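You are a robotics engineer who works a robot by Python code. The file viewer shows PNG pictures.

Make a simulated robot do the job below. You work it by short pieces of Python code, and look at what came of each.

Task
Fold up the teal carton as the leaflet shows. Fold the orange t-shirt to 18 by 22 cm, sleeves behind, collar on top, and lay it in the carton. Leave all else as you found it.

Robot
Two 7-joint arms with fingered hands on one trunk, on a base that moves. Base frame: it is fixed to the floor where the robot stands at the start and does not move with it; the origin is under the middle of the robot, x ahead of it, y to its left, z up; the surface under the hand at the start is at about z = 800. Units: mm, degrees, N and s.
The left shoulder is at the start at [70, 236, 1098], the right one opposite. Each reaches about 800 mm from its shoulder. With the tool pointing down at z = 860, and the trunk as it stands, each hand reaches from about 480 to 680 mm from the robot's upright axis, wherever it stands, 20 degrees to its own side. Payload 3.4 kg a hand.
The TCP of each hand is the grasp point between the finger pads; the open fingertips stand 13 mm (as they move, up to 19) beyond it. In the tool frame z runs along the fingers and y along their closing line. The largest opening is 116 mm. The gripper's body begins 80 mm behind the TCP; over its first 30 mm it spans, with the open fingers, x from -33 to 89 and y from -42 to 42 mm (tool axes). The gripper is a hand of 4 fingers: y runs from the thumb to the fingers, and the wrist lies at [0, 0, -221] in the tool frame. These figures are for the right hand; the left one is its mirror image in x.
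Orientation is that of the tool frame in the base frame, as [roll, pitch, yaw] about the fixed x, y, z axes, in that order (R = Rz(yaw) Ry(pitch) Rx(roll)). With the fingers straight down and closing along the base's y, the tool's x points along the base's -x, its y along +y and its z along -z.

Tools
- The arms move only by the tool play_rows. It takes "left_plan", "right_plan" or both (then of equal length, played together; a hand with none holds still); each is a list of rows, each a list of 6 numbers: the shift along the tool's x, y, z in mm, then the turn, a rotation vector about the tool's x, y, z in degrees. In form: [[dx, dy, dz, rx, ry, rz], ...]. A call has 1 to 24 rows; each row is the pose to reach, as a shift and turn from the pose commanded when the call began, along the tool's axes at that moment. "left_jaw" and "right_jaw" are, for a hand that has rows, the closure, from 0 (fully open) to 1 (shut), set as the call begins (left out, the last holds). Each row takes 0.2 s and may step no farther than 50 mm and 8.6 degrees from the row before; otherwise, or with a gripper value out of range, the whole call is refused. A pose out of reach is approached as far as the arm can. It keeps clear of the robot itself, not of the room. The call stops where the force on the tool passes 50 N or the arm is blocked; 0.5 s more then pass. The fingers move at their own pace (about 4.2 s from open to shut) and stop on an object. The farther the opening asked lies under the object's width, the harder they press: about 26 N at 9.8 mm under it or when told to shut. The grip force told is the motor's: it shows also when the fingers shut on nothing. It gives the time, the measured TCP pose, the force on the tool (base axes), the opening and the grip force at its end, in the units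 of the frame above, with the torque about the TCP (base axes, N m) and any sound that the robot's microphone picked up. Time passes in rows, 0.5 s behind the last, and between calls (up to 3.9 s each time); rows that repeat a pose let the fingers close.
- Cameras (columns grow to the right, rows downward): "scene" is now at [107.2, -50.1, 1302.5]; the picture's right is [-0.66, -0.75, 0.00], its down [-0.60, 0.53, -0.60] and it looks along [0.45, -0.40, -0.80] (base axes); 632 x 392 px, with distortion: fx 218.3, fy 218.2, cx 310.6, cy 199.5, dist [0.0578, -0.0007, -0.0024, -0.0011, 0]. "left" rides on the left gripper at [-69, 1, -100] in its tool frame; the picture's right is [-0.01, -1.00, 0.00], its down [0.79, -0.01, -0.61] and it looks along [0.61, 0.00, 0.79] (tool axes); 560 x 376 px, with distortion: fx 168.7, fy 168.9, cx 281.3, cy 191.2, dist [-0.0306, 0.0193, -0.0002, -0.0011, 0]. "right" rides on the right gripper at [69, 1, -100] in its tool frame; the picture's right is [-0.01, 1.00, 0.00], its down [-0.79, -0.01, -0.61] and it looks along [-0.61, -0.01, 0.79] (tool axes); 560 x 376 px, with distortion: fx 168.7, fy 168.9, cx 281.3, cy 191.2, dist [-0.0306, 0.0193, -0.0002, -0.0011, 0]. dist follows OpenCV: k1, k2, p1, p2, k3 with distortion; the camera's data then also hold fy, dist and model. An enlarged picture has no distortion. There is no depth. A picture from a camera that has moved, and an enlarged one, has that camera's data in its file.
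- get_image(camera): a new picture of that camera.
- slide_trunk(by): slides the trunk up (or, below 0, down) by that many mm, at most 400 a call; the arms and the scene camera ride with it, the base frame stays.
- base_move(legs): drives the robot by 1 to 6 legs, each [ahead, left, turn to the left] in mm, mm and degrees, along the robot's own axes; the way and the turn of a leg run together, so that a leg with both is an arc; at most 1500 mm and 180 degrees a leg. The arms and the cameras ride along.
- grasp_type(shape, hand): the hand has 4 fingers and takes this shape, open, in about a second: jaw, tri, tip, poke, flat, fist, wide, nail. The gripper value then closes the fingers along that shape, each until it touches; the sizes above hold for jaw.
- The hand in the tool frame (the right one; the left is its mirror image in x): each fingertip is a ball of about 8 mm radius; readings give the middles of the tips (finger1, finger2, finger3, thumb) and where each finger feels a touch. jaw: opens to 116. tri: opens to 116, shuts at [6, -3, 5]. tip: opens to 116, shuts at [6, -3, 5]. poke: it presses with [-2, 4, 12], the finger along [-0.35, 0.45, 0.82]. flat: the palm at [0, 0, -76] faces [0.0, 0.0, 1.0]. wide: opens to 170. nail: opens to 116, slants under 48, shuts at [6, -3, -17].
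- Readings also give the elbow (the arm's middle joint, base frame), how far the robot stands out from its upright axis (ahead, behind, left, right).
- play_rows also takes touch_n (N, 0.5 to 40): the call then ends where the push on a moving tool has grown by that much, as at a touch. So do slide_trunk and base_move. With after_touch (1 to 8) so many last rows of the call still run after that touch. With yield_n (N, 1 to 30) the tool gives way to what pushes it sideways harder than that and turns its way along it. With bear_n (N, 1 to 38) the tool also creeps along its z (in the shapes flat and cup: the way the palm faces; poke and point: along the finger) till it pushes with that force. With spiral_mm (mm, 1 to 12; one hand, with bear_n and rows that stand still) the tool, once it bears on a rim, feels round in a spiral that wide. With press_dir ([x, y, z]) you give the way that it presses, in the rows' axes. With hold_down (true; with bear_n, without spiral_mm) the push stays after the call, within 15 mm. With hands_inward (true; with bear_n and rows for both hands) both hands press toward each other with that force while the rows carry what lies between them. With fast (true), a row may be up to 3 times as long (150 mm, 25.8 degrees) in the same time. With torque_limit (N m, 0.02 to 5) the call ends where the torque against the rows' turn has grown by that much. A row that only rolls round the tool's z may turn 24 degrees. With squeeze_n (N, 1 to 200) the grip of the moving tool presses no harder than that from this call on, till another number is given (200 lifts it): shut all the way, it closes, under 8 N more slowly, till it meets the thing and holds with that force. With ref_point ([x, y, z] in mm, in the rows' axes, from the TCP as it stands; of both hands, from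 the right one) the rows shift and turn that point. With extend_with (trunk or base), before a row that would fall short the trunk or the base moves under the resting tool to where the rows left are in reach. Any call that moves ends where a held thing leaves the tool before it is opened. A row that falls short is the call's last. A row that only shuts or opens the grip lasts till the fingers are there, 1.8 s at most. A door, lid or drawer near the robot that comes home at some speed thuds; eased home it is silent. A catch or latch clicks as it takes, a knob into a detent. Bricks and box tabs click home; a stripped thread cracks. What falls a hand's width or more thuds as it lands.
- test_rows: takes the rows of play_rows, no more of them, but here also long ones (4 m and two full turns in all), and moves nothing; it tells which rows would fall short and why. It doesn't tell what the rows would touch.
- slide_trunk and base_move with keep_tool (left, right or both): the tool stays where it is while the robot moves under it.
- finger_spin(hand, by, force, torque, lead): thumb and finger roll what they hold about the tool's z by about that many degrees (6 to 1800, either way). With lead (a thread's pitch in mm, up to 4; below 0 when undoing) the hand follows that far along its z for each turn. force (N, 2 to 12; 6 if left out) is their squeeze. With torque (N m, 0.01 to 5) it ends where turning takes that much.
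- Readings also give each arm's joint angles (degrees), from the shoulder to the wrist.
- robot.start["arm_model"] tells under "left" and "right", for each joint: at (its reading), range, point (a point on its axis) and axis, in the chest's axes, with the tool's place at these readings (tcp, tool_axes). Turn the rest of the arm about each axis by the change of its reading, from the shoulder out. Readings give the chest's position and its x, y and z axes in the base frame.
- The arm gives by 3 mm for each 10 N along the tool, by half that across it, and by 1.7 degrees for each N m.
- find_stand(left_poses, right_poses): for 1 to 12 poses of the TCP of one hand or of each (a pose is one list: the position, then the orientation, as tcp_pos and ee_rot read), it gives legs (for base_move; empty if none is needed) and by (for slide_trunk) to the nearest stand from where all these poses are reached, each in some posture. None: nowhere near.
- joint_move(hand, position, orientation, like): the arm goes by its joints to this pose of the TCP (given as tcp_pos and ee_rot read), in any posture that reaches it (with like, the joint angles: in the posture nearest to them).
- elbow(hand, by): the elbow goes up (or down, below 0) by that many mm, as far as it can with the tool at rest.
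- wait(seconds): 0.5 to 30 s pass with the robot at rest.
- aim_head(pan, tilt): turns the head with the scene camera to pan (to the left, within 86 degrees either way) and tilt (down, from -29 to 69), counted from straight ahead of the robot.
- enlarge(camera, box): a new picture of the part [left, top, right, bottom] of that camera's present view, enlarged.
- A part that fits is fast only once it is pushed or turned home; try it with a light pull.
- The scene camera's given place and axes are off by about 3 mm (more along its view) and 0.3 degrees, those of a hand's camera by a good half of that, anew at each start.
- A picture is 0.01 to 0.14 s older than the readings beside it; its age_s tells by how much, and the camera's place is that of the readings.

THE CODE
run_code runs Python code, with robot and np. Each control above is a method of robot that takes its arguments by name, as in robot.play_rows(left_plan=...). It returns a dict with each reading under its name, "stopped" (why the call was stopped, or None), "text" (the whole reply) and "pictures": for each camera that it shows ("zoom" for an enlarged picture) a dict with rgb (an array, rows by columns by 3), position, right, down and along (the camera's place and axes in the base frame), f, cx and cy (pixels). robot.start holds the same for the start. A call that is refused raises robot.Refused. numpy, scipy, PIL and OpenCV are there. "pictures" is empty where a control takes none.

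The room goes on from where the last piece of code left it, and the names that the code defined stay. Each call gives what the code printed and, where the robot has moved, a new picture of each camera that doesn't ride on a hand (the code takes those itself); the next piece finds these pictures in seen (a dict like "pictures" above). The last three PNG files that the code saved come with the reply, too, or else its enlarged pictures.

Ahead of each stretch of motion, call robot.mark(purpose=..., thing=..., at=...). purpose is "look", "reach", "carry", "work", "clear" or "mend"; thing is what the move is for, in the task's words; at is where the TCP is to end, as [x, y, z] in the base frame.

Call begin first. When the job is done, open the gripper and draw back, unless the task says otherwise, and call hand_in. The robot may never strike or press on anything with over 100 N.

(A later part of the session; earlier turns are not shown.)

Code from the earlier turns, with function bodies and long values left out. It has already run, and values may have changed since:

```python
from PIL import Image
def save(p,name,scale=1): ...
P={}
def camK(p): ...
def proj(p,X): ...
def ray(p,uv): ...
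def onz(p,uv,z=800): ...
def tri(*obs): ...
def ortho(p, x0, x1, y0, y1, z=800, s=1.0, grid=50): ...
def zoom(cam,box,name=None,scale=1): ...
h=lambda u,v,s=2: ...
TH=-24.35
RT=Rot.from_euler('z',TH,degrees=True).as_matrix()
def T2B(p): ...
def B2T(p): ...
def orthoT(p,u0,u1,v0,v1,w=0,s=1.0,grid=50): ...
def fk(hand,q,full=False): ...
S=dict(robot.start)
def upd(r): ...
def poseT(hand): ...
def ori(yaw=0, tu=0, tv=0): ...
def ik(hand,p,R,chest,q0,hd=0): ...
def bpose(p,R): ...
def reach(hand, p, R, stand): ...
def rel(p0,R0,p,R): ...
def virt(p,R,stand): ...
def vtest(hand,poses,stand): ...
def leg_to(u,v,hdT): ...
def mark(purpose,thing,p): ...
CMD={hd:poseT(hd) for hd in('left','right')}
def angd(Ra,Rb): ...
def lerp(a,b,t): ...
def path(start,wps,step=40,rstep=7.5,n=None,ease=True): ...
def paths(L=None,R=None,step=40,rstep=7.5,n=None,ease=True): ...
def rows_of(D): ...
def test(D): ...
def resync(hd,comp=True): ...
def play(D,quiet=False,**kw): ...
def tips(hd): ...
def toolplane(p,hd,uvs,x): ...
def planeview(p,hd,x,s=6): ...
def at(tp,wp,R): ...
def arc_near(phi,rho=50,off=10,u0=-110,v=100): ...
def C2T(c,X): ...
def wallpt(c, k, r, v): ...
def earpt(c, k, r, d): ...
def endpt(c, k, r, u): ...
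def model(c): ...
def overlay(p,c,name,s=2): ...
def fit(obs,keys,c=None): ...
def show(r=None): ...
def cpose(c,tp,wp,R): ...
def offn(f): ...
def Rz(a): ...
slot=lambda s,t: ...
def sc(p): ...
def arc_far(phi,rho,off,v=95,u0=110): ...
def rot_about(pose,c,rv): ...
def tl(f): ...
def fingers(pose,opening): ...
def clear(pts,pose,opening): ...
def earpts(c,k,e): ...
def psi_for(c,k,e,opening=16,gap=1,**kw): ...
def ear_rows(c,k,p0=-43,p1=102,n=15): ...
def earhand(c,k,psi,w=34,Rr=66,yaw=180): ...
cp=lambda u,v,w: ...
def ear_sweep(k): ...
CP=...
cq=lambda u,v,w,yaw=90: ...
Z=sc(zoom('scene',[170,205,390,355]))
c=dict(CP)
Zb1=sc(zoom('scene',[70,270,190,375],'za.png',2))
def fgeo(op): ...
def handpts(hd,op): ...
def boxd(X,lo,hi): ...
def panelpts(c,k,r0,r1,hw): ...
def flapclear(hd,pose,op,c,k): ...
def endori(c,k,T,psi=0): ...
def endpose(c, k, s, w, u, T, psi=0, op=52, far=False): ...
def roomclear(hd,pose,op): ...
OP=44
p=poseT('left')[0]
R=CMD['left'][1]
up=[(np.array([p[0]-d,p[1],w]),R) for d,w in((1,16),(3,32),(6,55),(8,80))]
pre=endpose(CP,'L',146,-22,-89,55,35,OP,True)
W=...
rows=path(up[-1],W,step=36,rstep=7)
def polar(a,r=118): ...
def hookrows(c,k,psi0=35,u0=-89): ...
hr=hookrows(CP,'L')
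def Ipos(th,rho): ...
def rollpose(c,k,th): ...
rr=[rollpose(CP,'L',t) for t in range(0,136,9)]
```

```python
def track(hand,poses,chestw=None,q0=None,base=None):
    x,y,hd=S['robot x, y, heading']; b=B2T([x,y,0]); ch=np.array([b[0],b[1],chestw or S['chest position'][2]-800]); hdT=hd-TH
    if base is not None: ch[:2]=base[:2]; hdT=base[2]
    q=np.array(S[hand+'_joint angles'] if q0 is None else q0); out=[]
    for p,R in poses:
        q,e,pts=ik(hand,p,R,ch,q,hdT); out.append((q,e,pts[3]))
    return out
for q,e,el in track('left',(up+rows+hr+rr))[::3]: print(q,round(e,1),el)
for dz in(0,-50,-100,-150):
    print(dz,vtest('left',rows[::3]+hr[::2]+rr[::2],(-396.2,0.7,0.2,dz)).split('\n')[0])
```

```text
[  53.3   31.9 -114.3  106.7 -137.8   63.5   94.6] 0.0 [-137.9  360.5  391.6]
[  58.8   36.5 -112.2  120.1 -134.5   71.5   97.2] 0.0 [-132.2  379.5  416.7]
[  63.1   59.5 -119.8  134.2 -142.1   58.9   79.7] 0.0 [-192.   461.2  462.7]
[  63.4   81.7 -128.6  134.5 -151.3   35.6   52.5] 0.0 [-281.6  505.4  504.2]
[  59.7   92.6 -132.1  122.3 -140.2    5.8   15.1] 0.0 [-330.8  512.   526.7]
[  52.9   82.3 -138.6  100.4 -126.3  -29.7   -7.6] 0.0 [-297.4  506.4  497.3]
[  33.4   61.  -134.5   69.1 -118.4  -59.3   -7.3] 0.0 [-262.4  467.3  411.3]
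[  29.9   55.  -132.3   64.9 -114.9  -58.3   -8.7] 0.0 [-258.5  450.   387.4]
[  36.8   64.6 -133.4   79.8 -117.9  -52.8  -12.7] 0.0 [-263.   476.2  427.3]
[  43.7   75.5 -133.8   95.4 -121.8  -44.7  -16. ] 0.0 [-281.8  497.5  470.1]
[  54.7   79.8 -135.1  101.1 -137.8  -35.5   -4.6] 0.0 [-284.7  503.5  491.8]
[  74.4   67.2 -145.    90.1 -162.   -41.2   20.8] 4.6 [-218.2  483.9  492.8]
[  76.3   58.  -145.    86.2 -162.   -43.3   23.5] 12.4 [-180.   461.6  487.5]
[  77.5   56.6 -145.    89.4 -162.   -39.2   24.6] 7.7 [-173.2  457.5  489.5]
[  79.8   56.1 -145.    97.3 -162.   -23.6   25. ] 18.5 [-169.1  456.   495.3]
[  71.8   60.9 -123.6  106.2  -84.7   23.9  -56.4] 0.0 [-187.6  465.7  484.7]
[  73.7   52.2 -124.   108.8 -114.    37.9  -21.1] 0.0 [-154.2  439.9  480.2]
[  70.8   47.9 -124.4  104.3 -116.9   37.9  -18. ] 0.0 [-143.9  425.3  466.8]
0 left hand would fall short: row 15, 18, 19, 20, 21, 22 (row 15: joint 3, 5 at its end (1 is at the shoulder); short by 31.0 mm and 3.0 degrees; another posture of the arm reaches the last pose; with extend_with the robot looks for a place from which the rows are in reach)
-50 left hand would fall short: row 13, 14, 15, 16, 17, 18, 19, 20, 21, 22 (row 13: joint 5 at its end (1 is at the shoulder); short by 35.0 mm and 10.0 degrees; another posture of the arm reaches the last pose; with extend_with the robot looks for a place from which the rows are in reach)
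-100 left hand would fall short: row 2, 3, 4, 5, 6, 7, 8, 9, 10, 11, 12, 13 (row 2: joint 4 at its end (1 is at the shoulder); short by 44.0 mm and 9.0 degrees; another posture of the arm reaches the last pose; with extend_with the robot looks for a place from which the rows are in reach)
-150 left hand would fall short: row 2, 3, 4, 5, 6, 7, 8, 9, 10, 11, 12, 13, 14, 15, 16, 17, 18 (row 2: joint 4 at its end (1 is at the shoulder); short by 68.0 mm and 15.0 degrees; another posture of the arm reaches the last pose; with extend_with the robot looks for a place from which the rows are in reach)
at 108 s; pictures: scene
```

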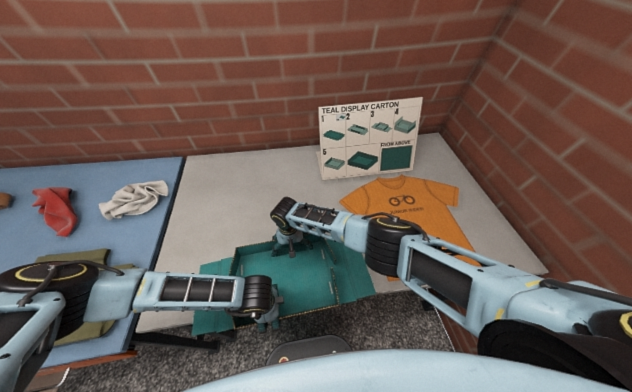

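```python
def hookrows(c,k,psi0=35,u0=-89):
    out=[endpose(c,k,135,-22,u0,55,psi0,OP,True),endpose(c,k,124,-21,u0,55,psi0,OP,True)]
    for a in(-7,0,8,16,24,32,39): out.append(endpose(c,k,*polar(a,119),u0,55-max(0,a-10)/6,psi0,OP,True))
    for t,a in zip((0.08,0.22,0.4,0.6,0.78,0.92,1),(45,50,55,60,65,70,75)): out.append(endpose(c,k,*polar(a,119-4*t),u0+(19-u0)*t,50-8*t,psi0*(1-t),OP,True))
    return out
def rollpose(c,k,th):
    I=Ipos(th,np.interp(th,[0,45,60,75,90,110,130,135],[42,42,41,39,38,41,47,49])); T=min(42-th/15,np.degrees(np.arccos(min(1,(10.5-I[0])/(OP+16)))))
    return endpose(c,k,I[0],I[1],0,T,0,OP)
hr=hookrows(CP,'L'); rr=[rollpose(CP,'L',t) for t in range(0,136,9)]
W=[(np.array([-85,130,112.]),ori(172,0,-4)),(np.array([-70,250,112.]),ori(140,0,-18)),(np.array([-120,335,80.]),Rz(15)@ori(105,0,-38)),endpose(CP,'L',152,40,-96,50,30,OP,True),endpose(CP,'L',150,5,-92,55,35,OP,True),pre]
up=[(np.array([p[0]-d,p[1],w]),R) for d,w in((1,16),(3,32),(6,55),(6,78))]
for dz in(-100,-130,-160,-200):
    print(dz,vtest('left',[up[0],up[-1]]+W+hr[1::2]+rr[::2],(-396.2,0.7,0.2,dz)).split('\n')[0])
for q,e,el in track('left',up+path(up[-1],W,step=36,rstep=7)+hr+rr,400)[::3]: print(q,round(e,1),el)
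```

```text
-100 left hand would fall short: row 7, 8, 9, 10 (row 7: joint 3, 7 at its end (1 is at the shoulder); short by 14.0 mm and 3.0 degrees; another posture of the arm reaches the last pose; with extend_with the robot looks for a place from which the rows are in reach)
-130 left hand would fall short: row 8, 9, 10 (row 8: joint 3, 7 at its end (1 is at the shoulder); short by 20.0 mm and 0.0 degrees; another posture of the arm reaches the last pose; with extend_with the robot looks for a place from which the rows are in reach)
-160 every row is in reach
-200 every row is in reach
[  66.8   40.5 -105.7  132.1 -124.1   80.5   97.8] 0.0 [-123.6  394.8  303.3]
[  72.5   41.9  -99.2  139.6 -114.3   86.8  100.2] 0.0 [-117.6  400.1  328.2]
[  77.9   56.4  -93.2  137.3 -103.8   81.2   71.4] 0.0 [-157.7  450.4  360.9]
[ 77.   77.4 -93.1 138.8 -98.8  70.7  34.6] 0.0 [-243.8  498.8  377.9]
[ 75.3  95.9 -95.1 134.5 -86.3  60.4  -9.9] 0.0 [-329.   512.9  396.5]
[  77.1  112.7 -108.1  127.6  -66.2   50.2  -61.7] 0.0 [-409.2  500.4  408.2]
[  89.4  128.6 -134.6  119.5  -51.7   45.2 -103.3] 0.0 [-483.6  463.8  380.5]
[  67.8   97.4 -145.   103.8   25.4   38.4 -170. ] 5.9 [-355.2  511.1  384.5]
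[  69.5  100.  -145.   110.3   23.5   32.7 -170. ] 6.7 [-366.3  510.   388. ]
[  59.2  110.4 -130.5  120.5   12.5   29.1 -160.8] 0.0 [-402.8  501.6  421.4]
[  47.   118.7 -115.3  134.2    5.3   21.1 -151.1] 0.0 [-416.7  490.   464.1]
[  23.9  113.6  -78.5  133.   -13.4   23.5 -124. ] 0.0 [-357.6  499.7  478.1]
[ 11.7  99.2 -45.2 121.5 -46.6  43.  -90.7] 0.0 [-313.7  511.2  426.1]
[ 13.6  90.5 -40.4 123.2 -61.1  48.1 -75.9] 0.0 [-303.7  511.6  388.6]
[ 15.1  85.8 -40.1 125.4 -70.8  49.7 -66.1] 0.0 [-297.5  509.4  367.7]
[ 16.4  80.6 -41.6 125.9 -79.8  51.5 -59. ] 0.0 [-290.2  504.6  344.2]
[ 22.2  72.8 -44.8 128.7 -98.4  63.7 -42.4] 0.0 [-271.9  493.3  314.3]
[  32.7   57.5  -54.1  129.1 -118.1   89.1  -26.4] 0.0 [-224.2  456.2  268.2]
at 108 s; pictures: scene
```

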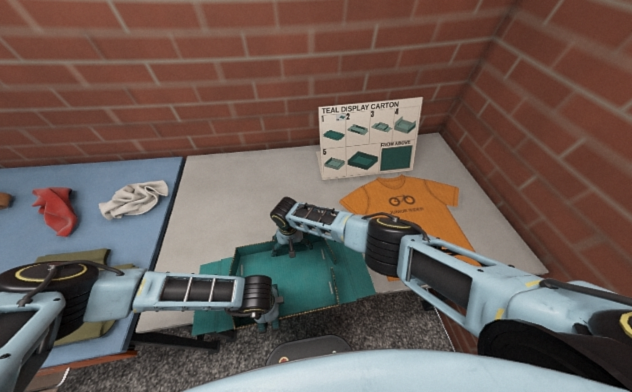

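```python
mark('reach','teal carton',pre[0])
show(robot.slide_trunk(by=-180,keep_tool='both')); resync('left'); resync('right')
rows=path(up[-1],W,step=36,rstep=7)
print([roomclear('left',q,OP)[0] for q in rows]); print([flapclear('left',q,OP,CP,'L')[0] for q in rows[-8:]])
ok=test({'left':up+rows}); ok2=test({'left':[up[-1]]+W+hr[1::2]+rr[::2]})
if ok and ok2:
    play({'left':up},quiet=True)
    r=play({'left':rows},left_jaw=1-OP/116)
    Z=sc(zoom('scene',[90,130,400,350])); c=dict(CP);c.update(F=88); overlay(Z,c,'o.png')
    pl=robot.get_image(camera='left')['pictures']['left'];overlay(pl,c,'l.png')
```

```text
stopped: None | clock 112.0
  > left_touch: [[-19.2, 36.2, -47.9], -, [18.7, -37.4, 13.0], [-18.1, -37.4, 13.0]]
  > right_still pressing with: 24
  > right_touch: [[17.5, 68.4, 9.2], [-8.9, 49.2, -52.3], [-8.5, -47.7, -50.3], [17.6, -68.3, 8.6]]
left T [-135.3   97.6   15. ] z [0.03, -0.0, -1.0] y [-1.0, -0.02, -0.03] F [ 3.1 -1.2 18.5] w 52.2 g 0.1 q [69.9, 41.4, -103.8, 136.7, -121.9, 83.4, 100.0]
right T [61.3 18.6 12.2] z [-0.01, -0.0, -1.0] y [-0.05, 1.0, -0.0] F [ 1.9 -2.5 22.6] w 114.3 g 0.1 q [58.3, 8.2, -73.9, 78.4, 57.4, -93.5, -28.0]
base T [-396.2    0.7] 0.2 chest w 370
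[77, 89, 97, 96, 94, 92, 91, 89, 81, 71, 61, 53, 40, 22, 26, 31, 13, 10]
[58.8, 54.4, 46.6, 31.7, 36.6, 26.2, 9.8, 14.4]
22 rows: every row is in reach
23 rows: every row is in reach
stopped: None | clock 117.6
  > right_still pressing with: 24
  > right_touch: [[17.8, 67.9, 9.2], -, [-8.6, -49.3, -50.2], [17.0, -67.3, 10.2]]
left T [-178.6  343.7  -43.6] z [0.5, -0.65, -0.57] y [-0.35, 0.45, -0.82] F [ 1.6 -0.7  0.2] w 43.6 g 0.1 q [76.1, 109.5, -145.7, 109.4, 6.0, 36.1, -156.1]
right T [61.3 18.8 12.7] z [-0.01, 0.0, -1.0] y [-0.05, 1.0, 0.0] F [ 1.  -4.5 24.6] w 115.3 g 0.1 q [58.4, 8.3, -73.7, 78.5, 57.7, -93.6, -28.2]
base T [-396.2    0.7] 0.2 chest w 368
at 118 s; pictures: scene, o.png, l.png
```

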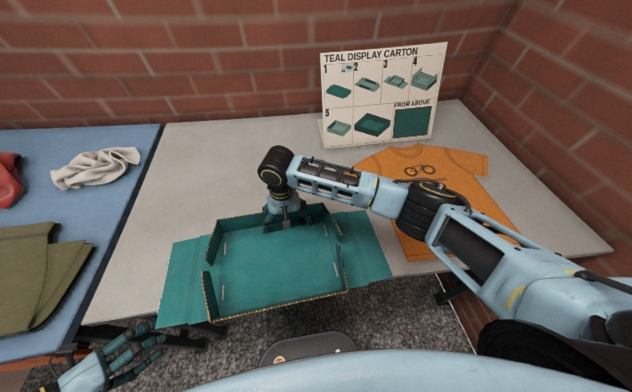

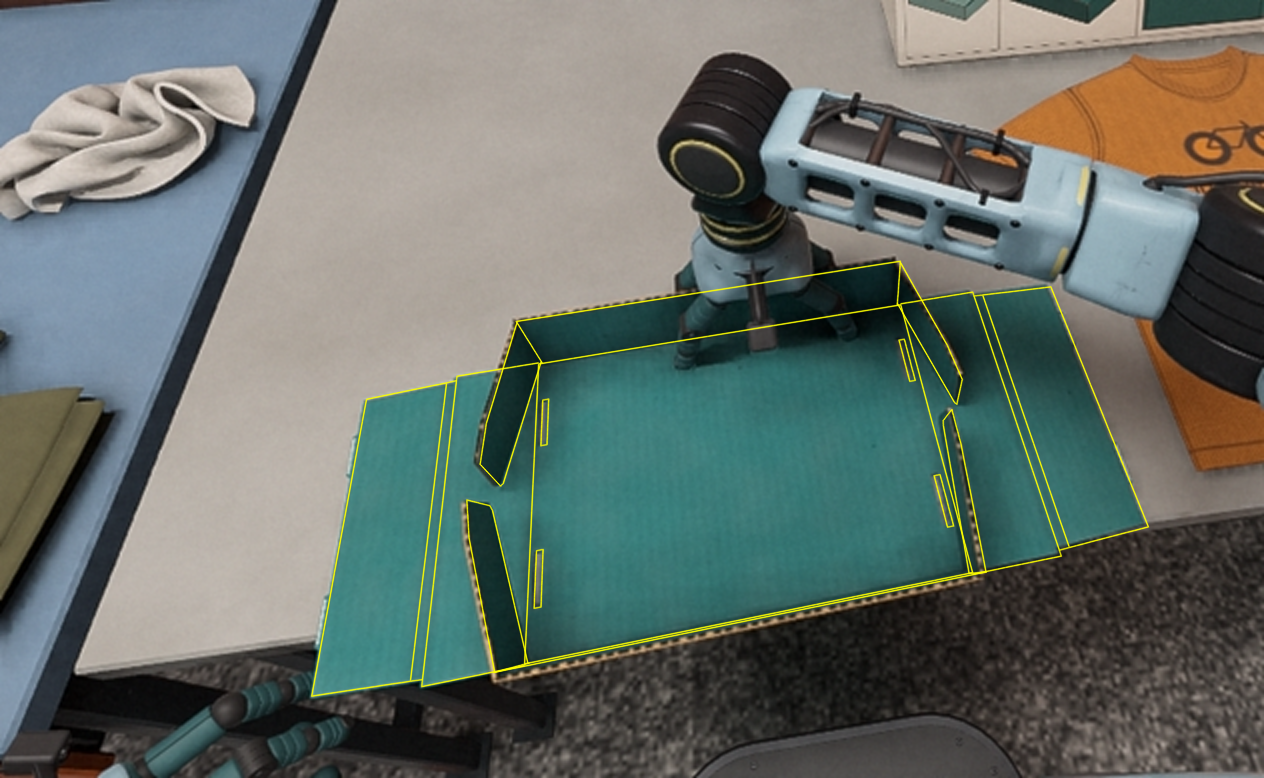

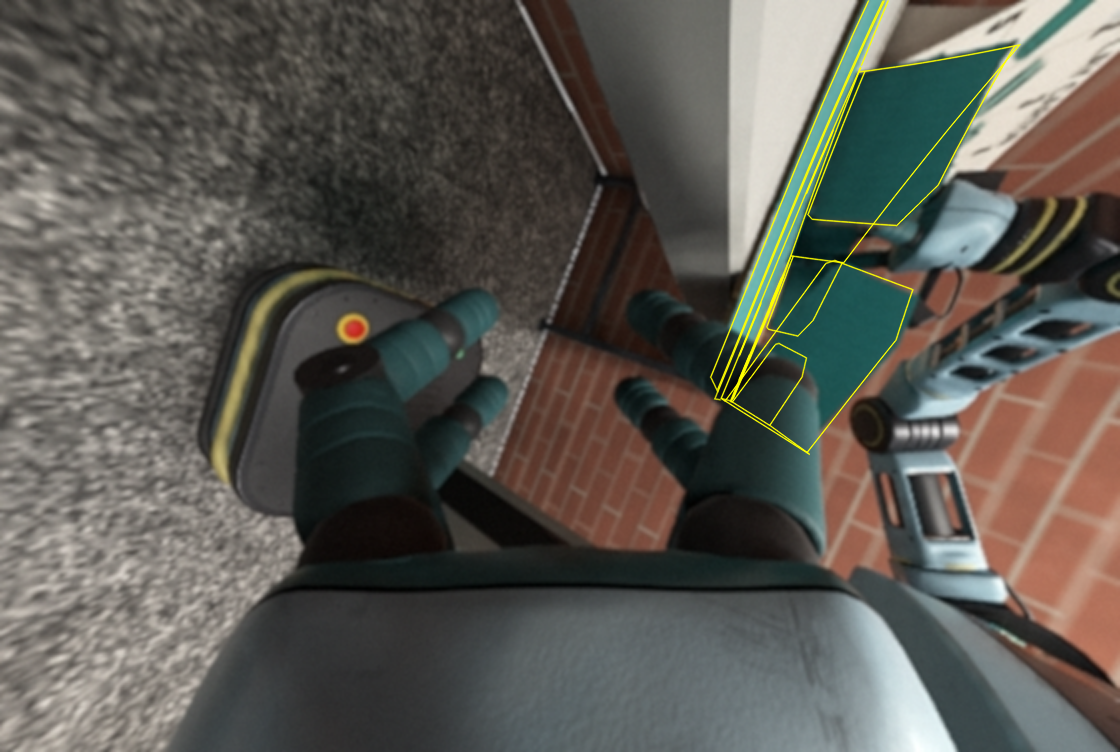

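```python
mark('work','teal carton',hr[-1][0])
test({'left':hr+rr[::2]})
r=play({'left':hr[:9]})
Z=sc(zoom('scene',[110,190,330,345])); c=dict(CP);c.update(F=88,L=35,L2=9,L3=9); overlay(Z,c,'o.png')
pl=robot.get_image(camera='left')['pictures']['left'];overlay(pl,c,'l.png')
```

```text
24 rows: every row is in reach
stopped: None | clock 120.1
  > left_touch: [-, -, -, [-13.6, -42.0, -7.1]]
  > right_still pressing with: 24
  > right_touch: [[17.2, 66.2, 10.8], [-9.3, 46.6, -49.9], [-9.0, -46.9, -50.0], [17.7, -67.0, 10.6]]
left T [-176.5  292.5   57. ] z [0.47, -0.6, -0.64] y [-0.4, 0.51, -0.77] F [ 1.4  1.3 -0.5] w 42.9 g 0.1 q [47.7, 126.1, -112.0, 138.8, -6.9, 23.1, -137.3]
right T [61.5 18.7 12.7] z [-0.01, -0.0, -1.0] y [-0.05, 1.0, -0.0] F [ 0.4 -5.3 24.2] w 115.4 g 0.2 q [58.3, 8.3, -73.7, 78.3, 57.7, -93.5, -28.3]
base T [-396.2    0.7] 0.2 chest w 369
at 120 s; pictures: scene, o.png, l.png
```

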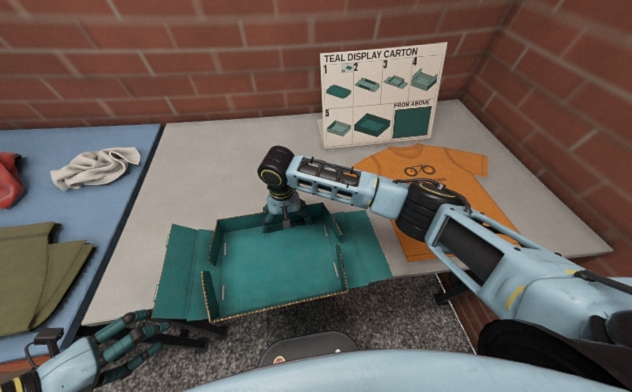

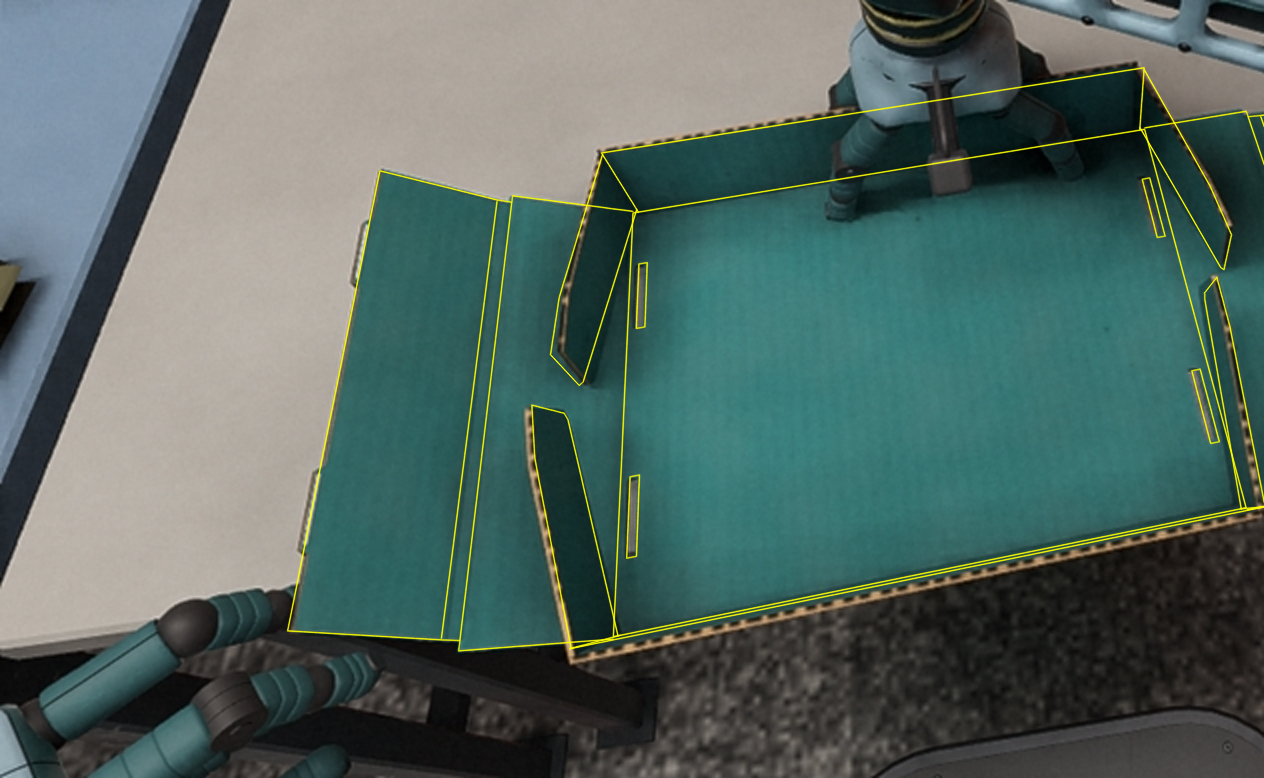

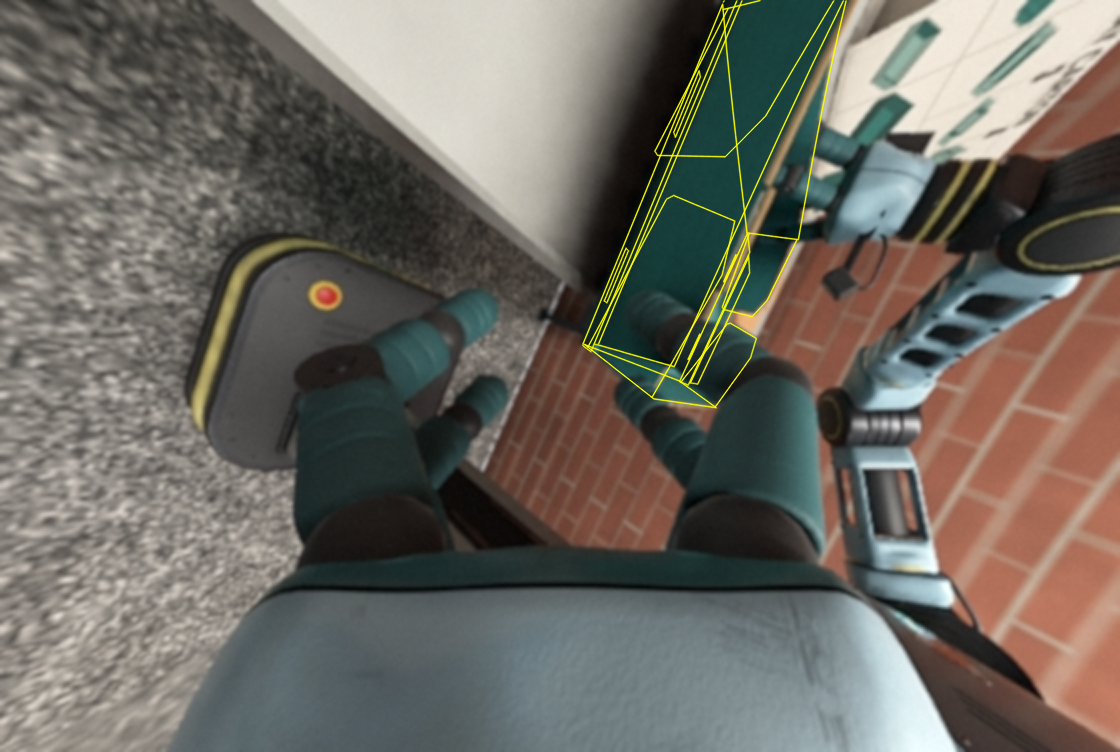

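```python
def raise_rows(c,k,psi0=35,u0=-89):
    out=[]
    for a,psi,u,T in((43,0.83*psi0,u0,49),(47,0.64*psi0,u0,48),(51,0.45*psi0,u0,47),(55,0.26*psi0,u0,46),(58,0.07*psi0,u0,45),(61,-4,u0+4,44),(64,-5,u0+18,44),(67,-4,u0+42,43),(70,-2,u0+70,43),(73,0,u0+94,42),(77,0,19,42)):
        out.append(endpose(c,k,*polar(a,np.interp(a,[40,77],[119,115])),u,T,psi,OP,True))
    return out
h2=raise_rows(CP,'L'); rr=[rollpose(CP,'L',t) for t in range(9,136,9)]
if test({'left':h2+rr[::2]}):
    r=play({'left':h2+rr[:2]})
    Z=sc(zoom('scene',[110,170,330,345])); c=dict(CP);c.update(F=88,L=90,L2=9,L3=9,NL=90,FL=90,N=74); overlay(Z,c,'o.png')
    pl=robot.get_image(camera='left')['pictures']['left'];overlay(pl,c,'l.png')
    pr=robot.get_image(camera='right')['pictures']['right'];overlay(pr,c,'r.png')
```

```text
19 rows: every row is in reach
stopped: None | clock 123.3
  > left_touch: [-, -, -, [-20.0, -32.6, 12.8]]
  > right_still pressing with: 24
  > right_touch: [[17.8, 66.8, 9.8], [-8.6, 48.3, -51.2], [-8.9, -47.9, -49.9], [19.2, -66.7, 10.5]]
left T [-54.5 219.  100.3] z [0.03, -0.65, -0.76] y [-0.04, 0.75, -0.65] F [0.4 2.3 0.2] w 43.7 g 0.0 q [18.8, 92.9, -40.6, 126.7, -60.1, 50.1, -71.5]
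right T [61.4 19.2 12.9] z [-0.01, -0.0, -1.0] y [-0.05, 1.0, -0.0] F [-0.1 -4.2 25. ] w 115.9 g 0.1 q [58.4, 8.2, -73.7, 78.2, 57.7, -93.6, -28.3]
base T [-396.2    0.7] 0.2 chest w 369
at 123 s; pictures: scene, o.png, l.png, r.png
```

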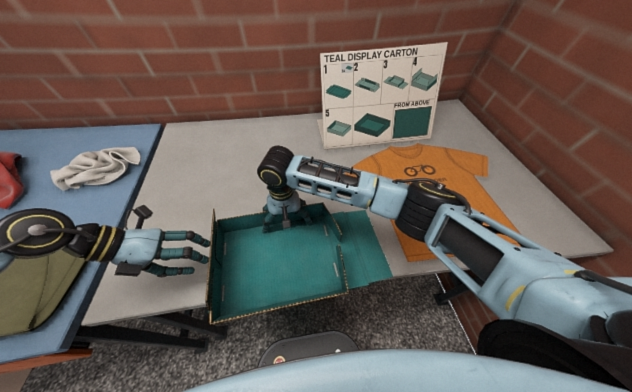

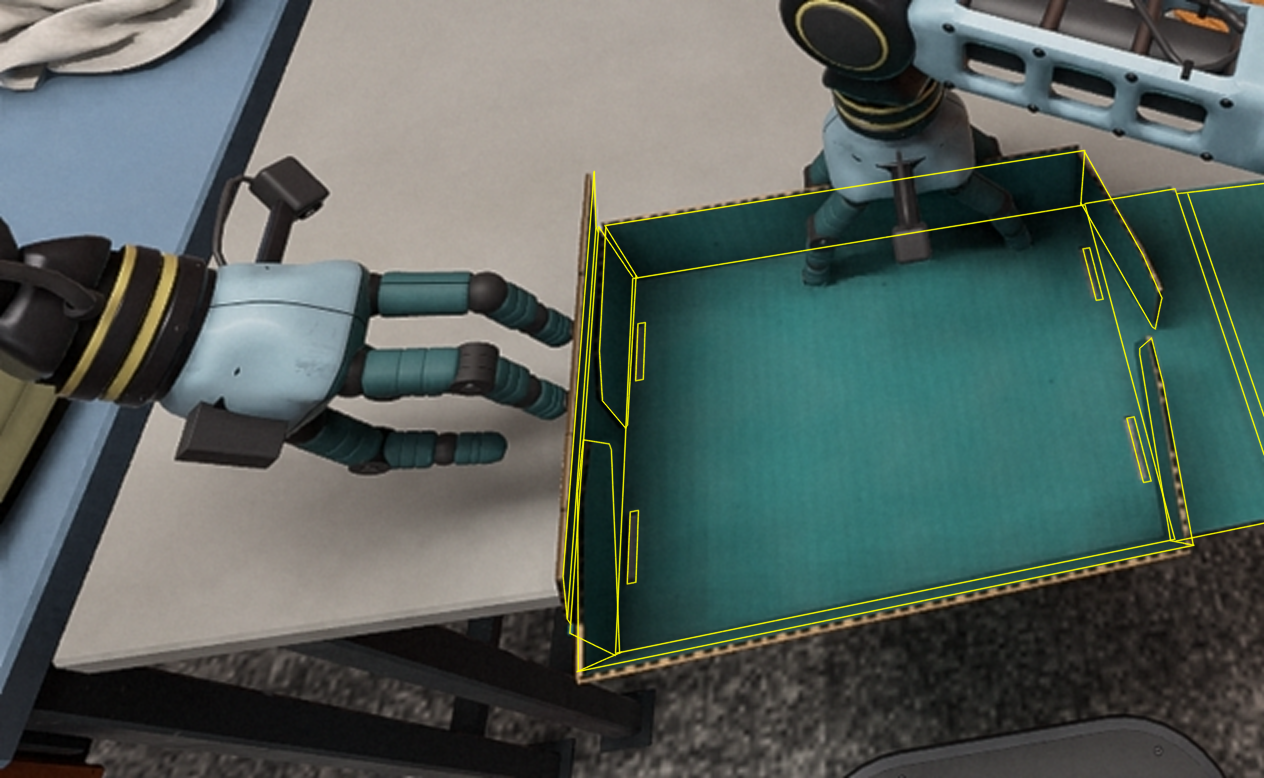

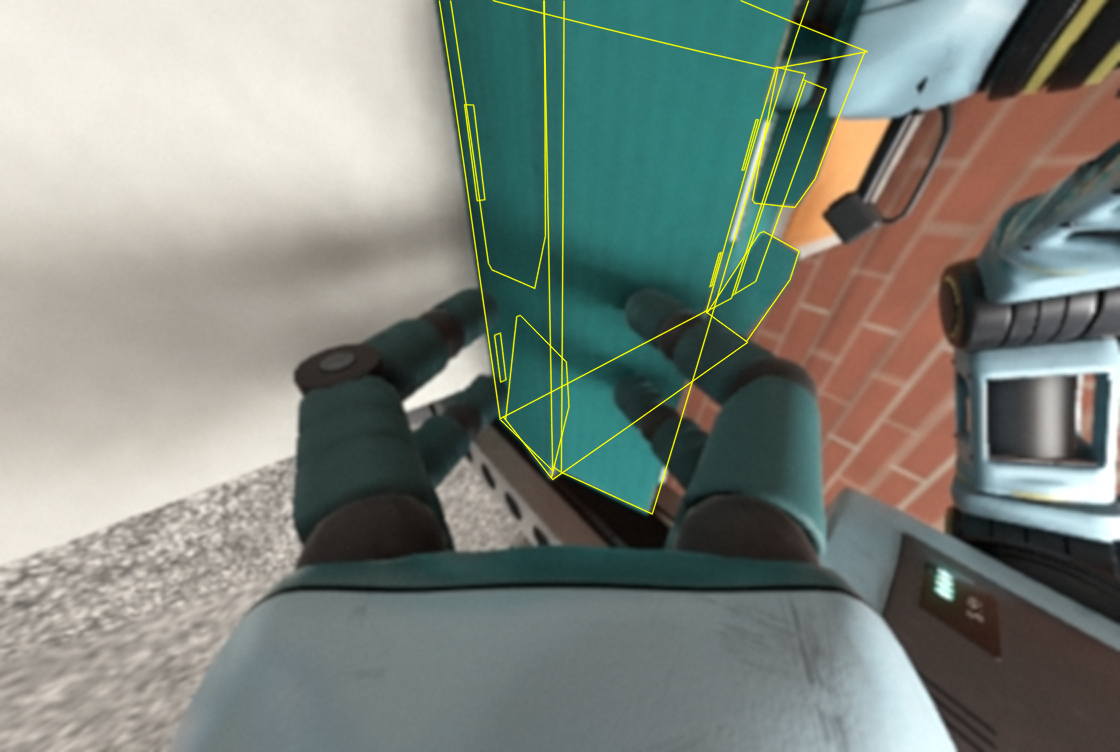

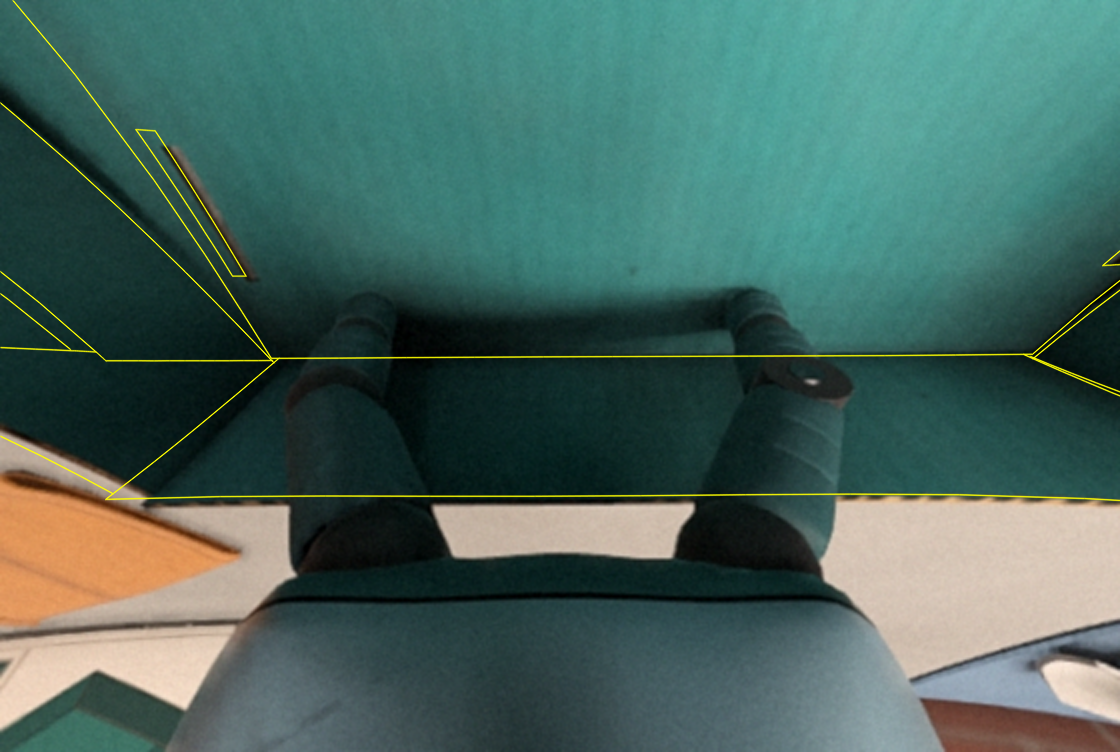

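```python
r=play({'left':[rollpose(CP,'L',t) for t in range(24,73,8)]})
Z=sc(zoom('scene',[150,170,330,345])); c=dict(CP);c.update(F=88,L=90,L2=36,L3=36,NL=90,FL=90,N=80); overlay(Z,c,'o.png')
pl=robot.get_image(camera='left')['pictures']['left'];overlay(pl,c,'l.png')
save(Z,'za.png',2)
```

```text
stopped: None | clock 125.3
  > left_touch: [-, -, [19.0, -33.4, 13.2], [-21.9, -36.6, 13.9]]
  > right_still pressing with: 24
  > right_touch: [[18.5, 66.9, 9.8], [-8.6, 47.8, -50.4], [-8.2, -48.7, -50.7], [17.6, -67.3, 9.6]]
left T [-52.4 186.4  81.4] z [0.03, -0.57, -0.82] y [-0.05, 0.82, -0.57] F [2.5 2.5 2.8] w 46.3 g 2.1 q [20.9, 81.7, -40.6, 129.9, -81.7, 55.9, -51.6]
right T [61.4 19.2 12.8] z [-0.01, -0.0, -1.0] y [-0.05, 1.0, -0.0] F [ 0.2 -3.9 25.1] w 115.8 g 0.1 q [58.4, 8.1, -73.7, 78.1, 57.7, -93.7, -28.3]
base T [-396.1    0.7] 0.2 chest w 369
at 125 s; pictures: scene, o.png, l.png, za.png
```

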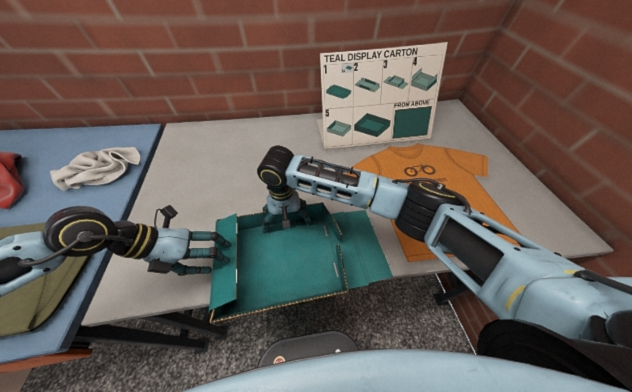

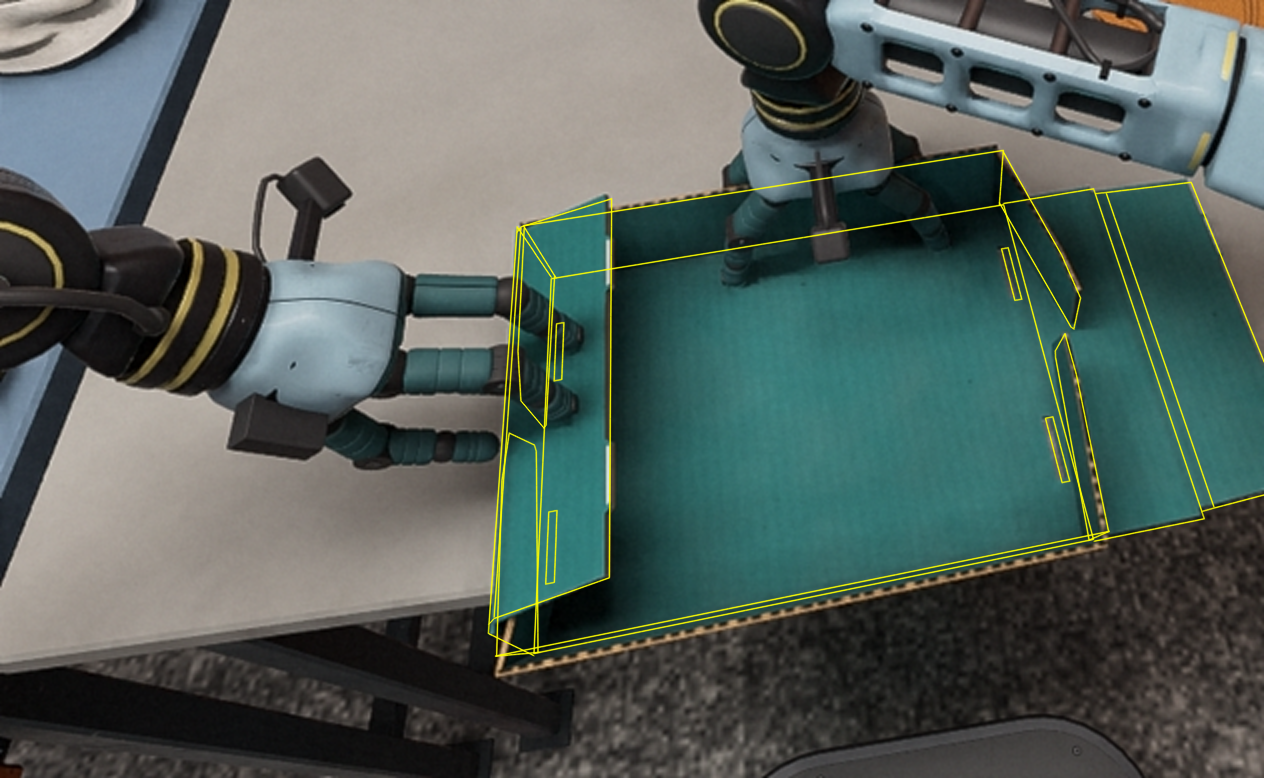

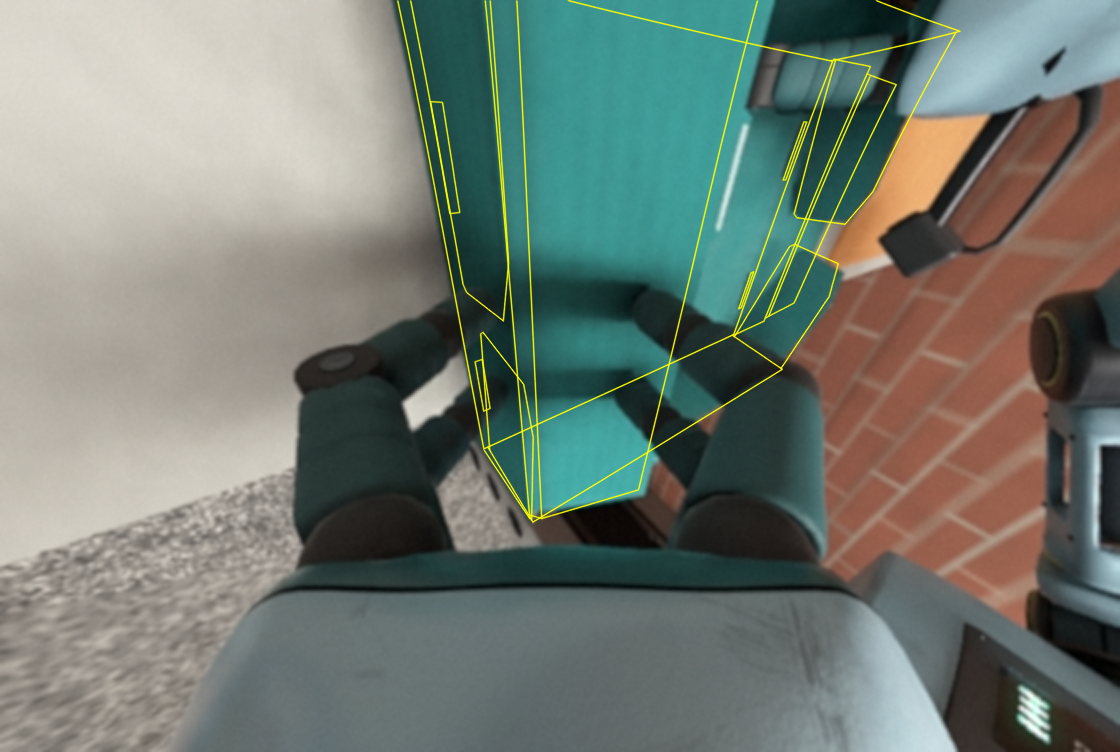

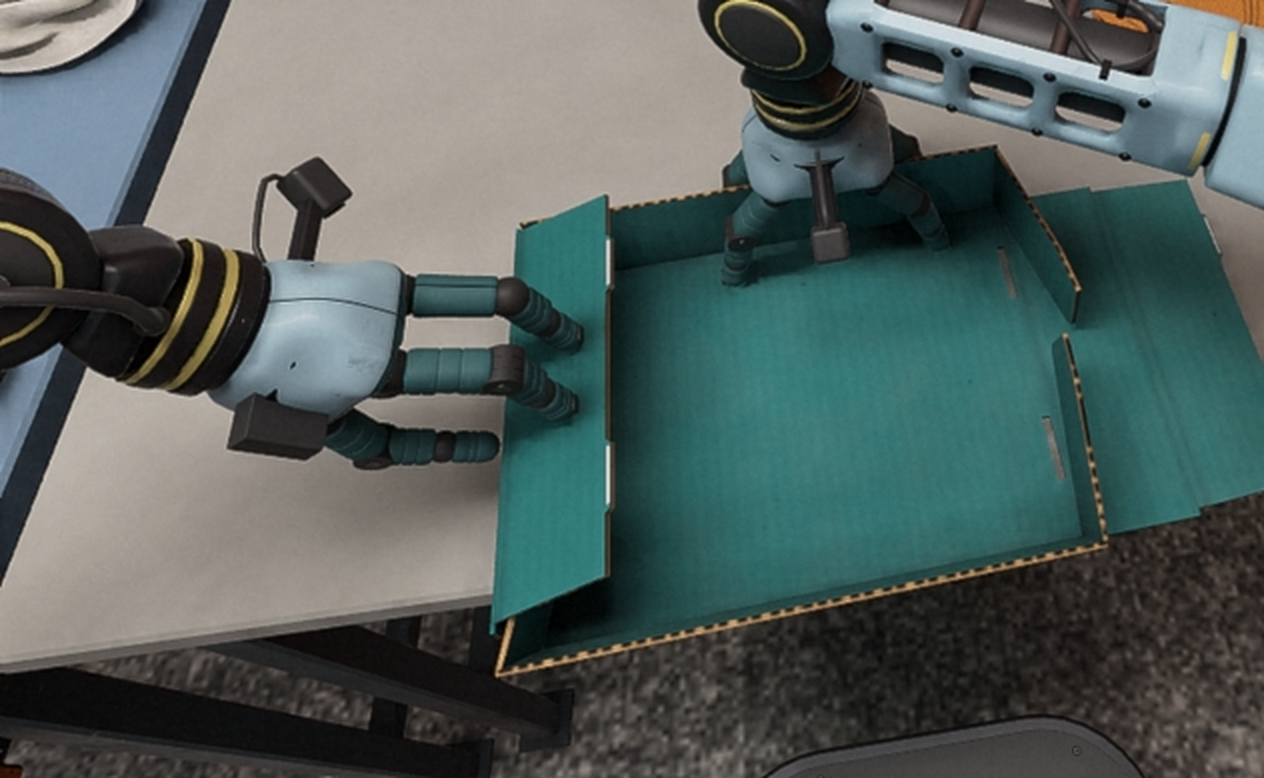

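```python
r=play({'left':[rollpose(CP,'L',t) for t in range(79,115,7)]})
Z=sc(zoom('scene',[150,170,330,345])); c=dict(CP);c.update(F=88,L=90,L2=57,L3=57,NL=90,FL=90,N=84); overlay(Z,c,'o.png')
pl=robot.get_image(camera='left')['pictures']['left'];overlay(pl,c,'l.png')
save(Z,'za.png',2)
```

```text
stopped: None | clock 127.2
  > left_touch: [-, -, [18.8, -29.1, 12.3], [-18.4, -31.6, 12.9]]
  > right_still pressing with: 24
  > right_touch: [[18.7, 67.2, 10.2], -, -, [18.2, -67.5, 9.9]]
left T [-52.1 179.4  63.9] z [0.02, -0.17, -0.99] y [-0.05, 0.98, -0.17] F [0.1 0.2 3.6] w 44.5 g 0.0 q [34.3, 61.1, -49.8, 132.3, -111.1, 88.5, -26.5]
right T [61.3 19.4 13. ] z [-0.01, -0.0, -1.0] y [-0.05, 1.0, -0.0] F [-0.7 -2.6 24.6] w 115.4 g 0.1 q [58.4, 8.1, -73.8, 78.2, 57.6, -93.7, -28.1]
base T [-396.2    0.7] 0.2 chest w 369
at 127 s; pictures: scene, o.png, l.png, za.png
```

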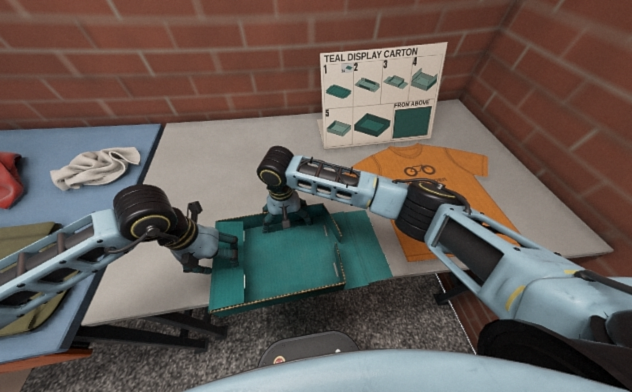

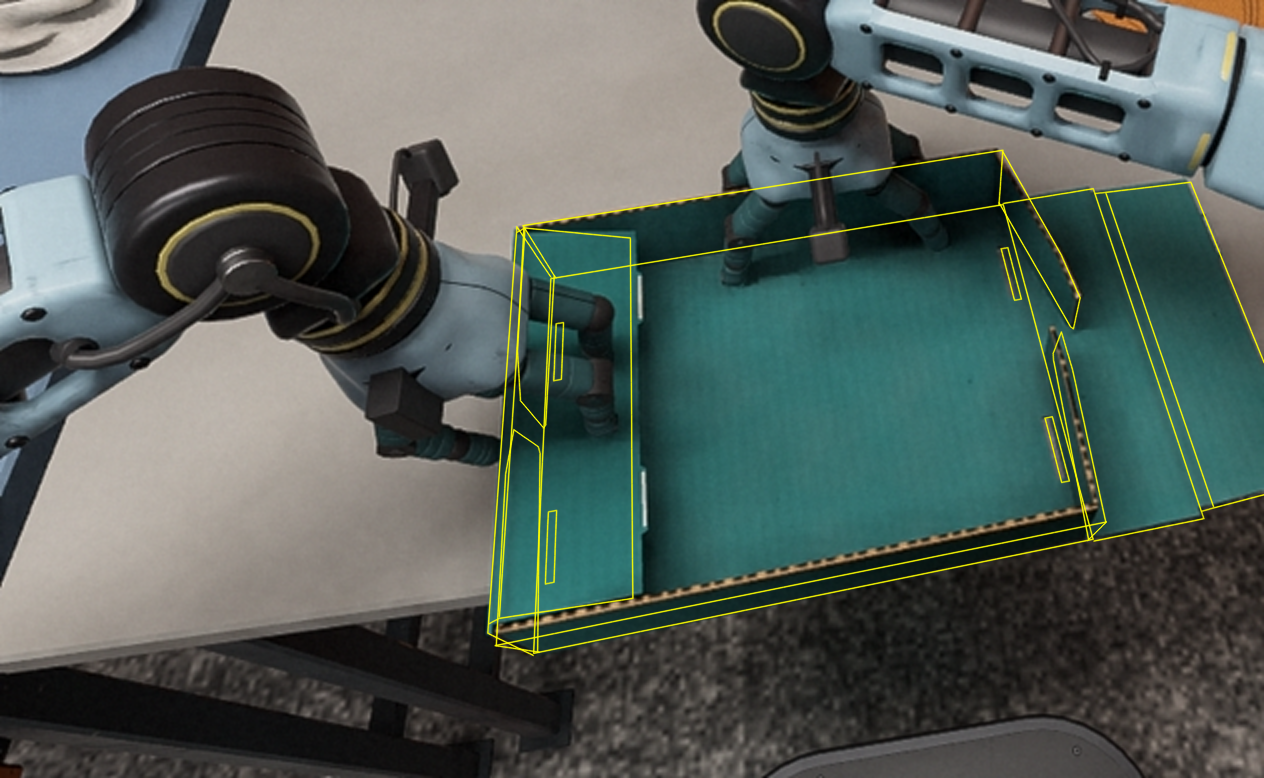

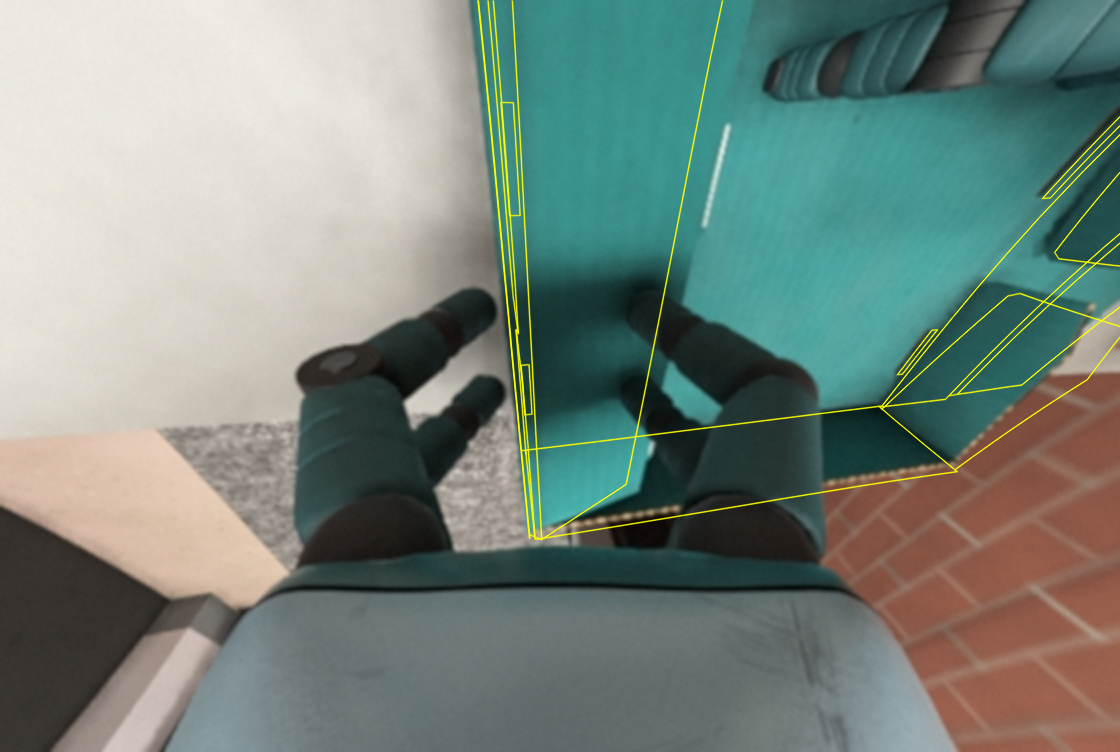

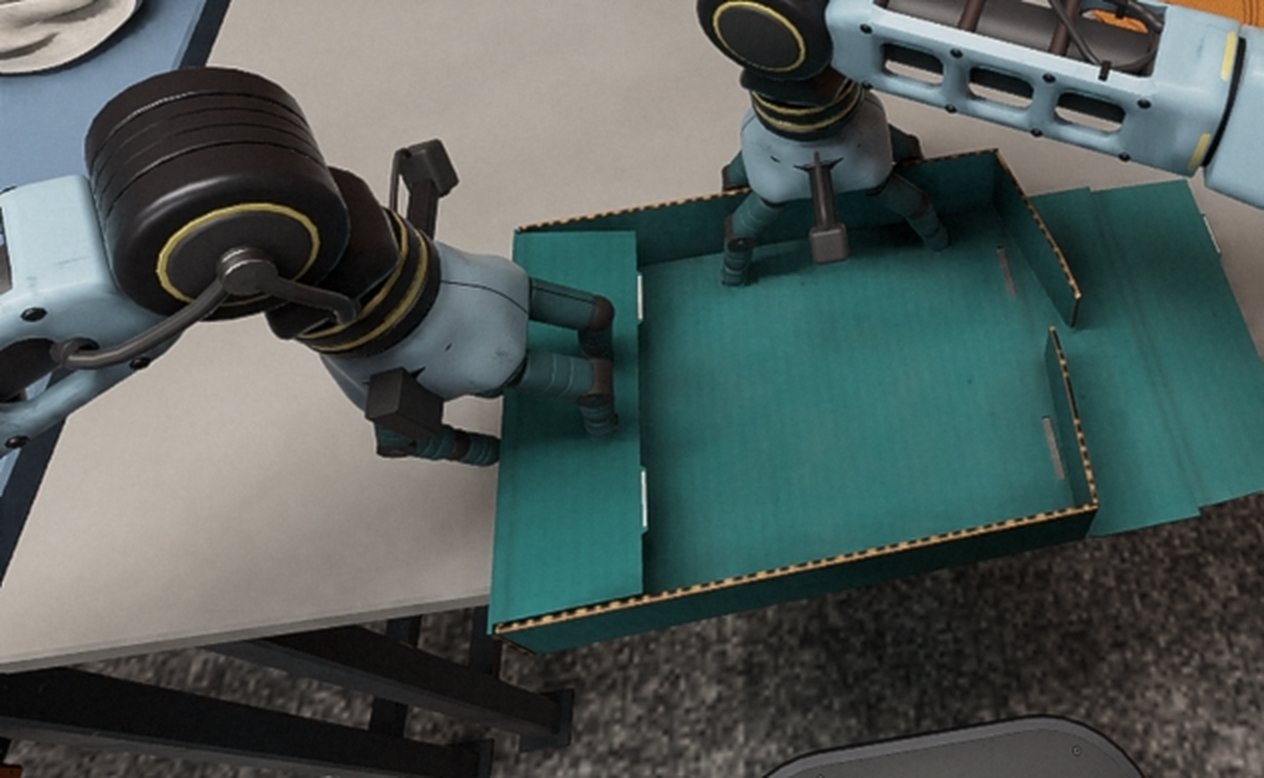

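```python
def pinchpose(c,k,s,w,u=0,T=0):
    t=1 if k=='L' else -1; return at((0,0,5),C2T(c,(u,t*(149.5+s),w)),endori(c,k,T))
r=play({'left':[rollpose(CP,'L',t) for t in(120,126,131,135)]},quiet=True)
print(np.array(S['left_contact_force'])@RT,S['left_grip_width'])
r=play({'left':[pinchpose(CP,'L',s,38,0,T) for s,T in((-18.5,4),(-16.5,3),(-14,2),(-11.5,1),(-10,0))]},left_jaw=1,squeeze_n=12); print(S['left_fingertips'])
pl=robot.get_image(camera='left')['pictures']['left'];save(pl,'l.png',2)
Z=sc(zoom('scene',[150,170,330,345]));save(Z,'za.png',2)
```

```text
[-0.9  4.6 40.6] 46.8
Traceback (most recent call last):
  File "code55", line 6, in <module>
    r=play({'left':[pinchpose(CP,'L',s,38,0,T) for s,T in((-18.5,4),(-16.5,3),(-14,2),(-11.5,1),(-10,0))]},left_jaw=1,squeeze_n=12); print(S['left_fingertips'])
  File "code14", line 38, in play
    r=robot.play_rows(**rows_of(Di),**kw); upd(r)
Refused: row 1 steps farther than a row can; nothing moved
at 129 s; pictures: scene
```

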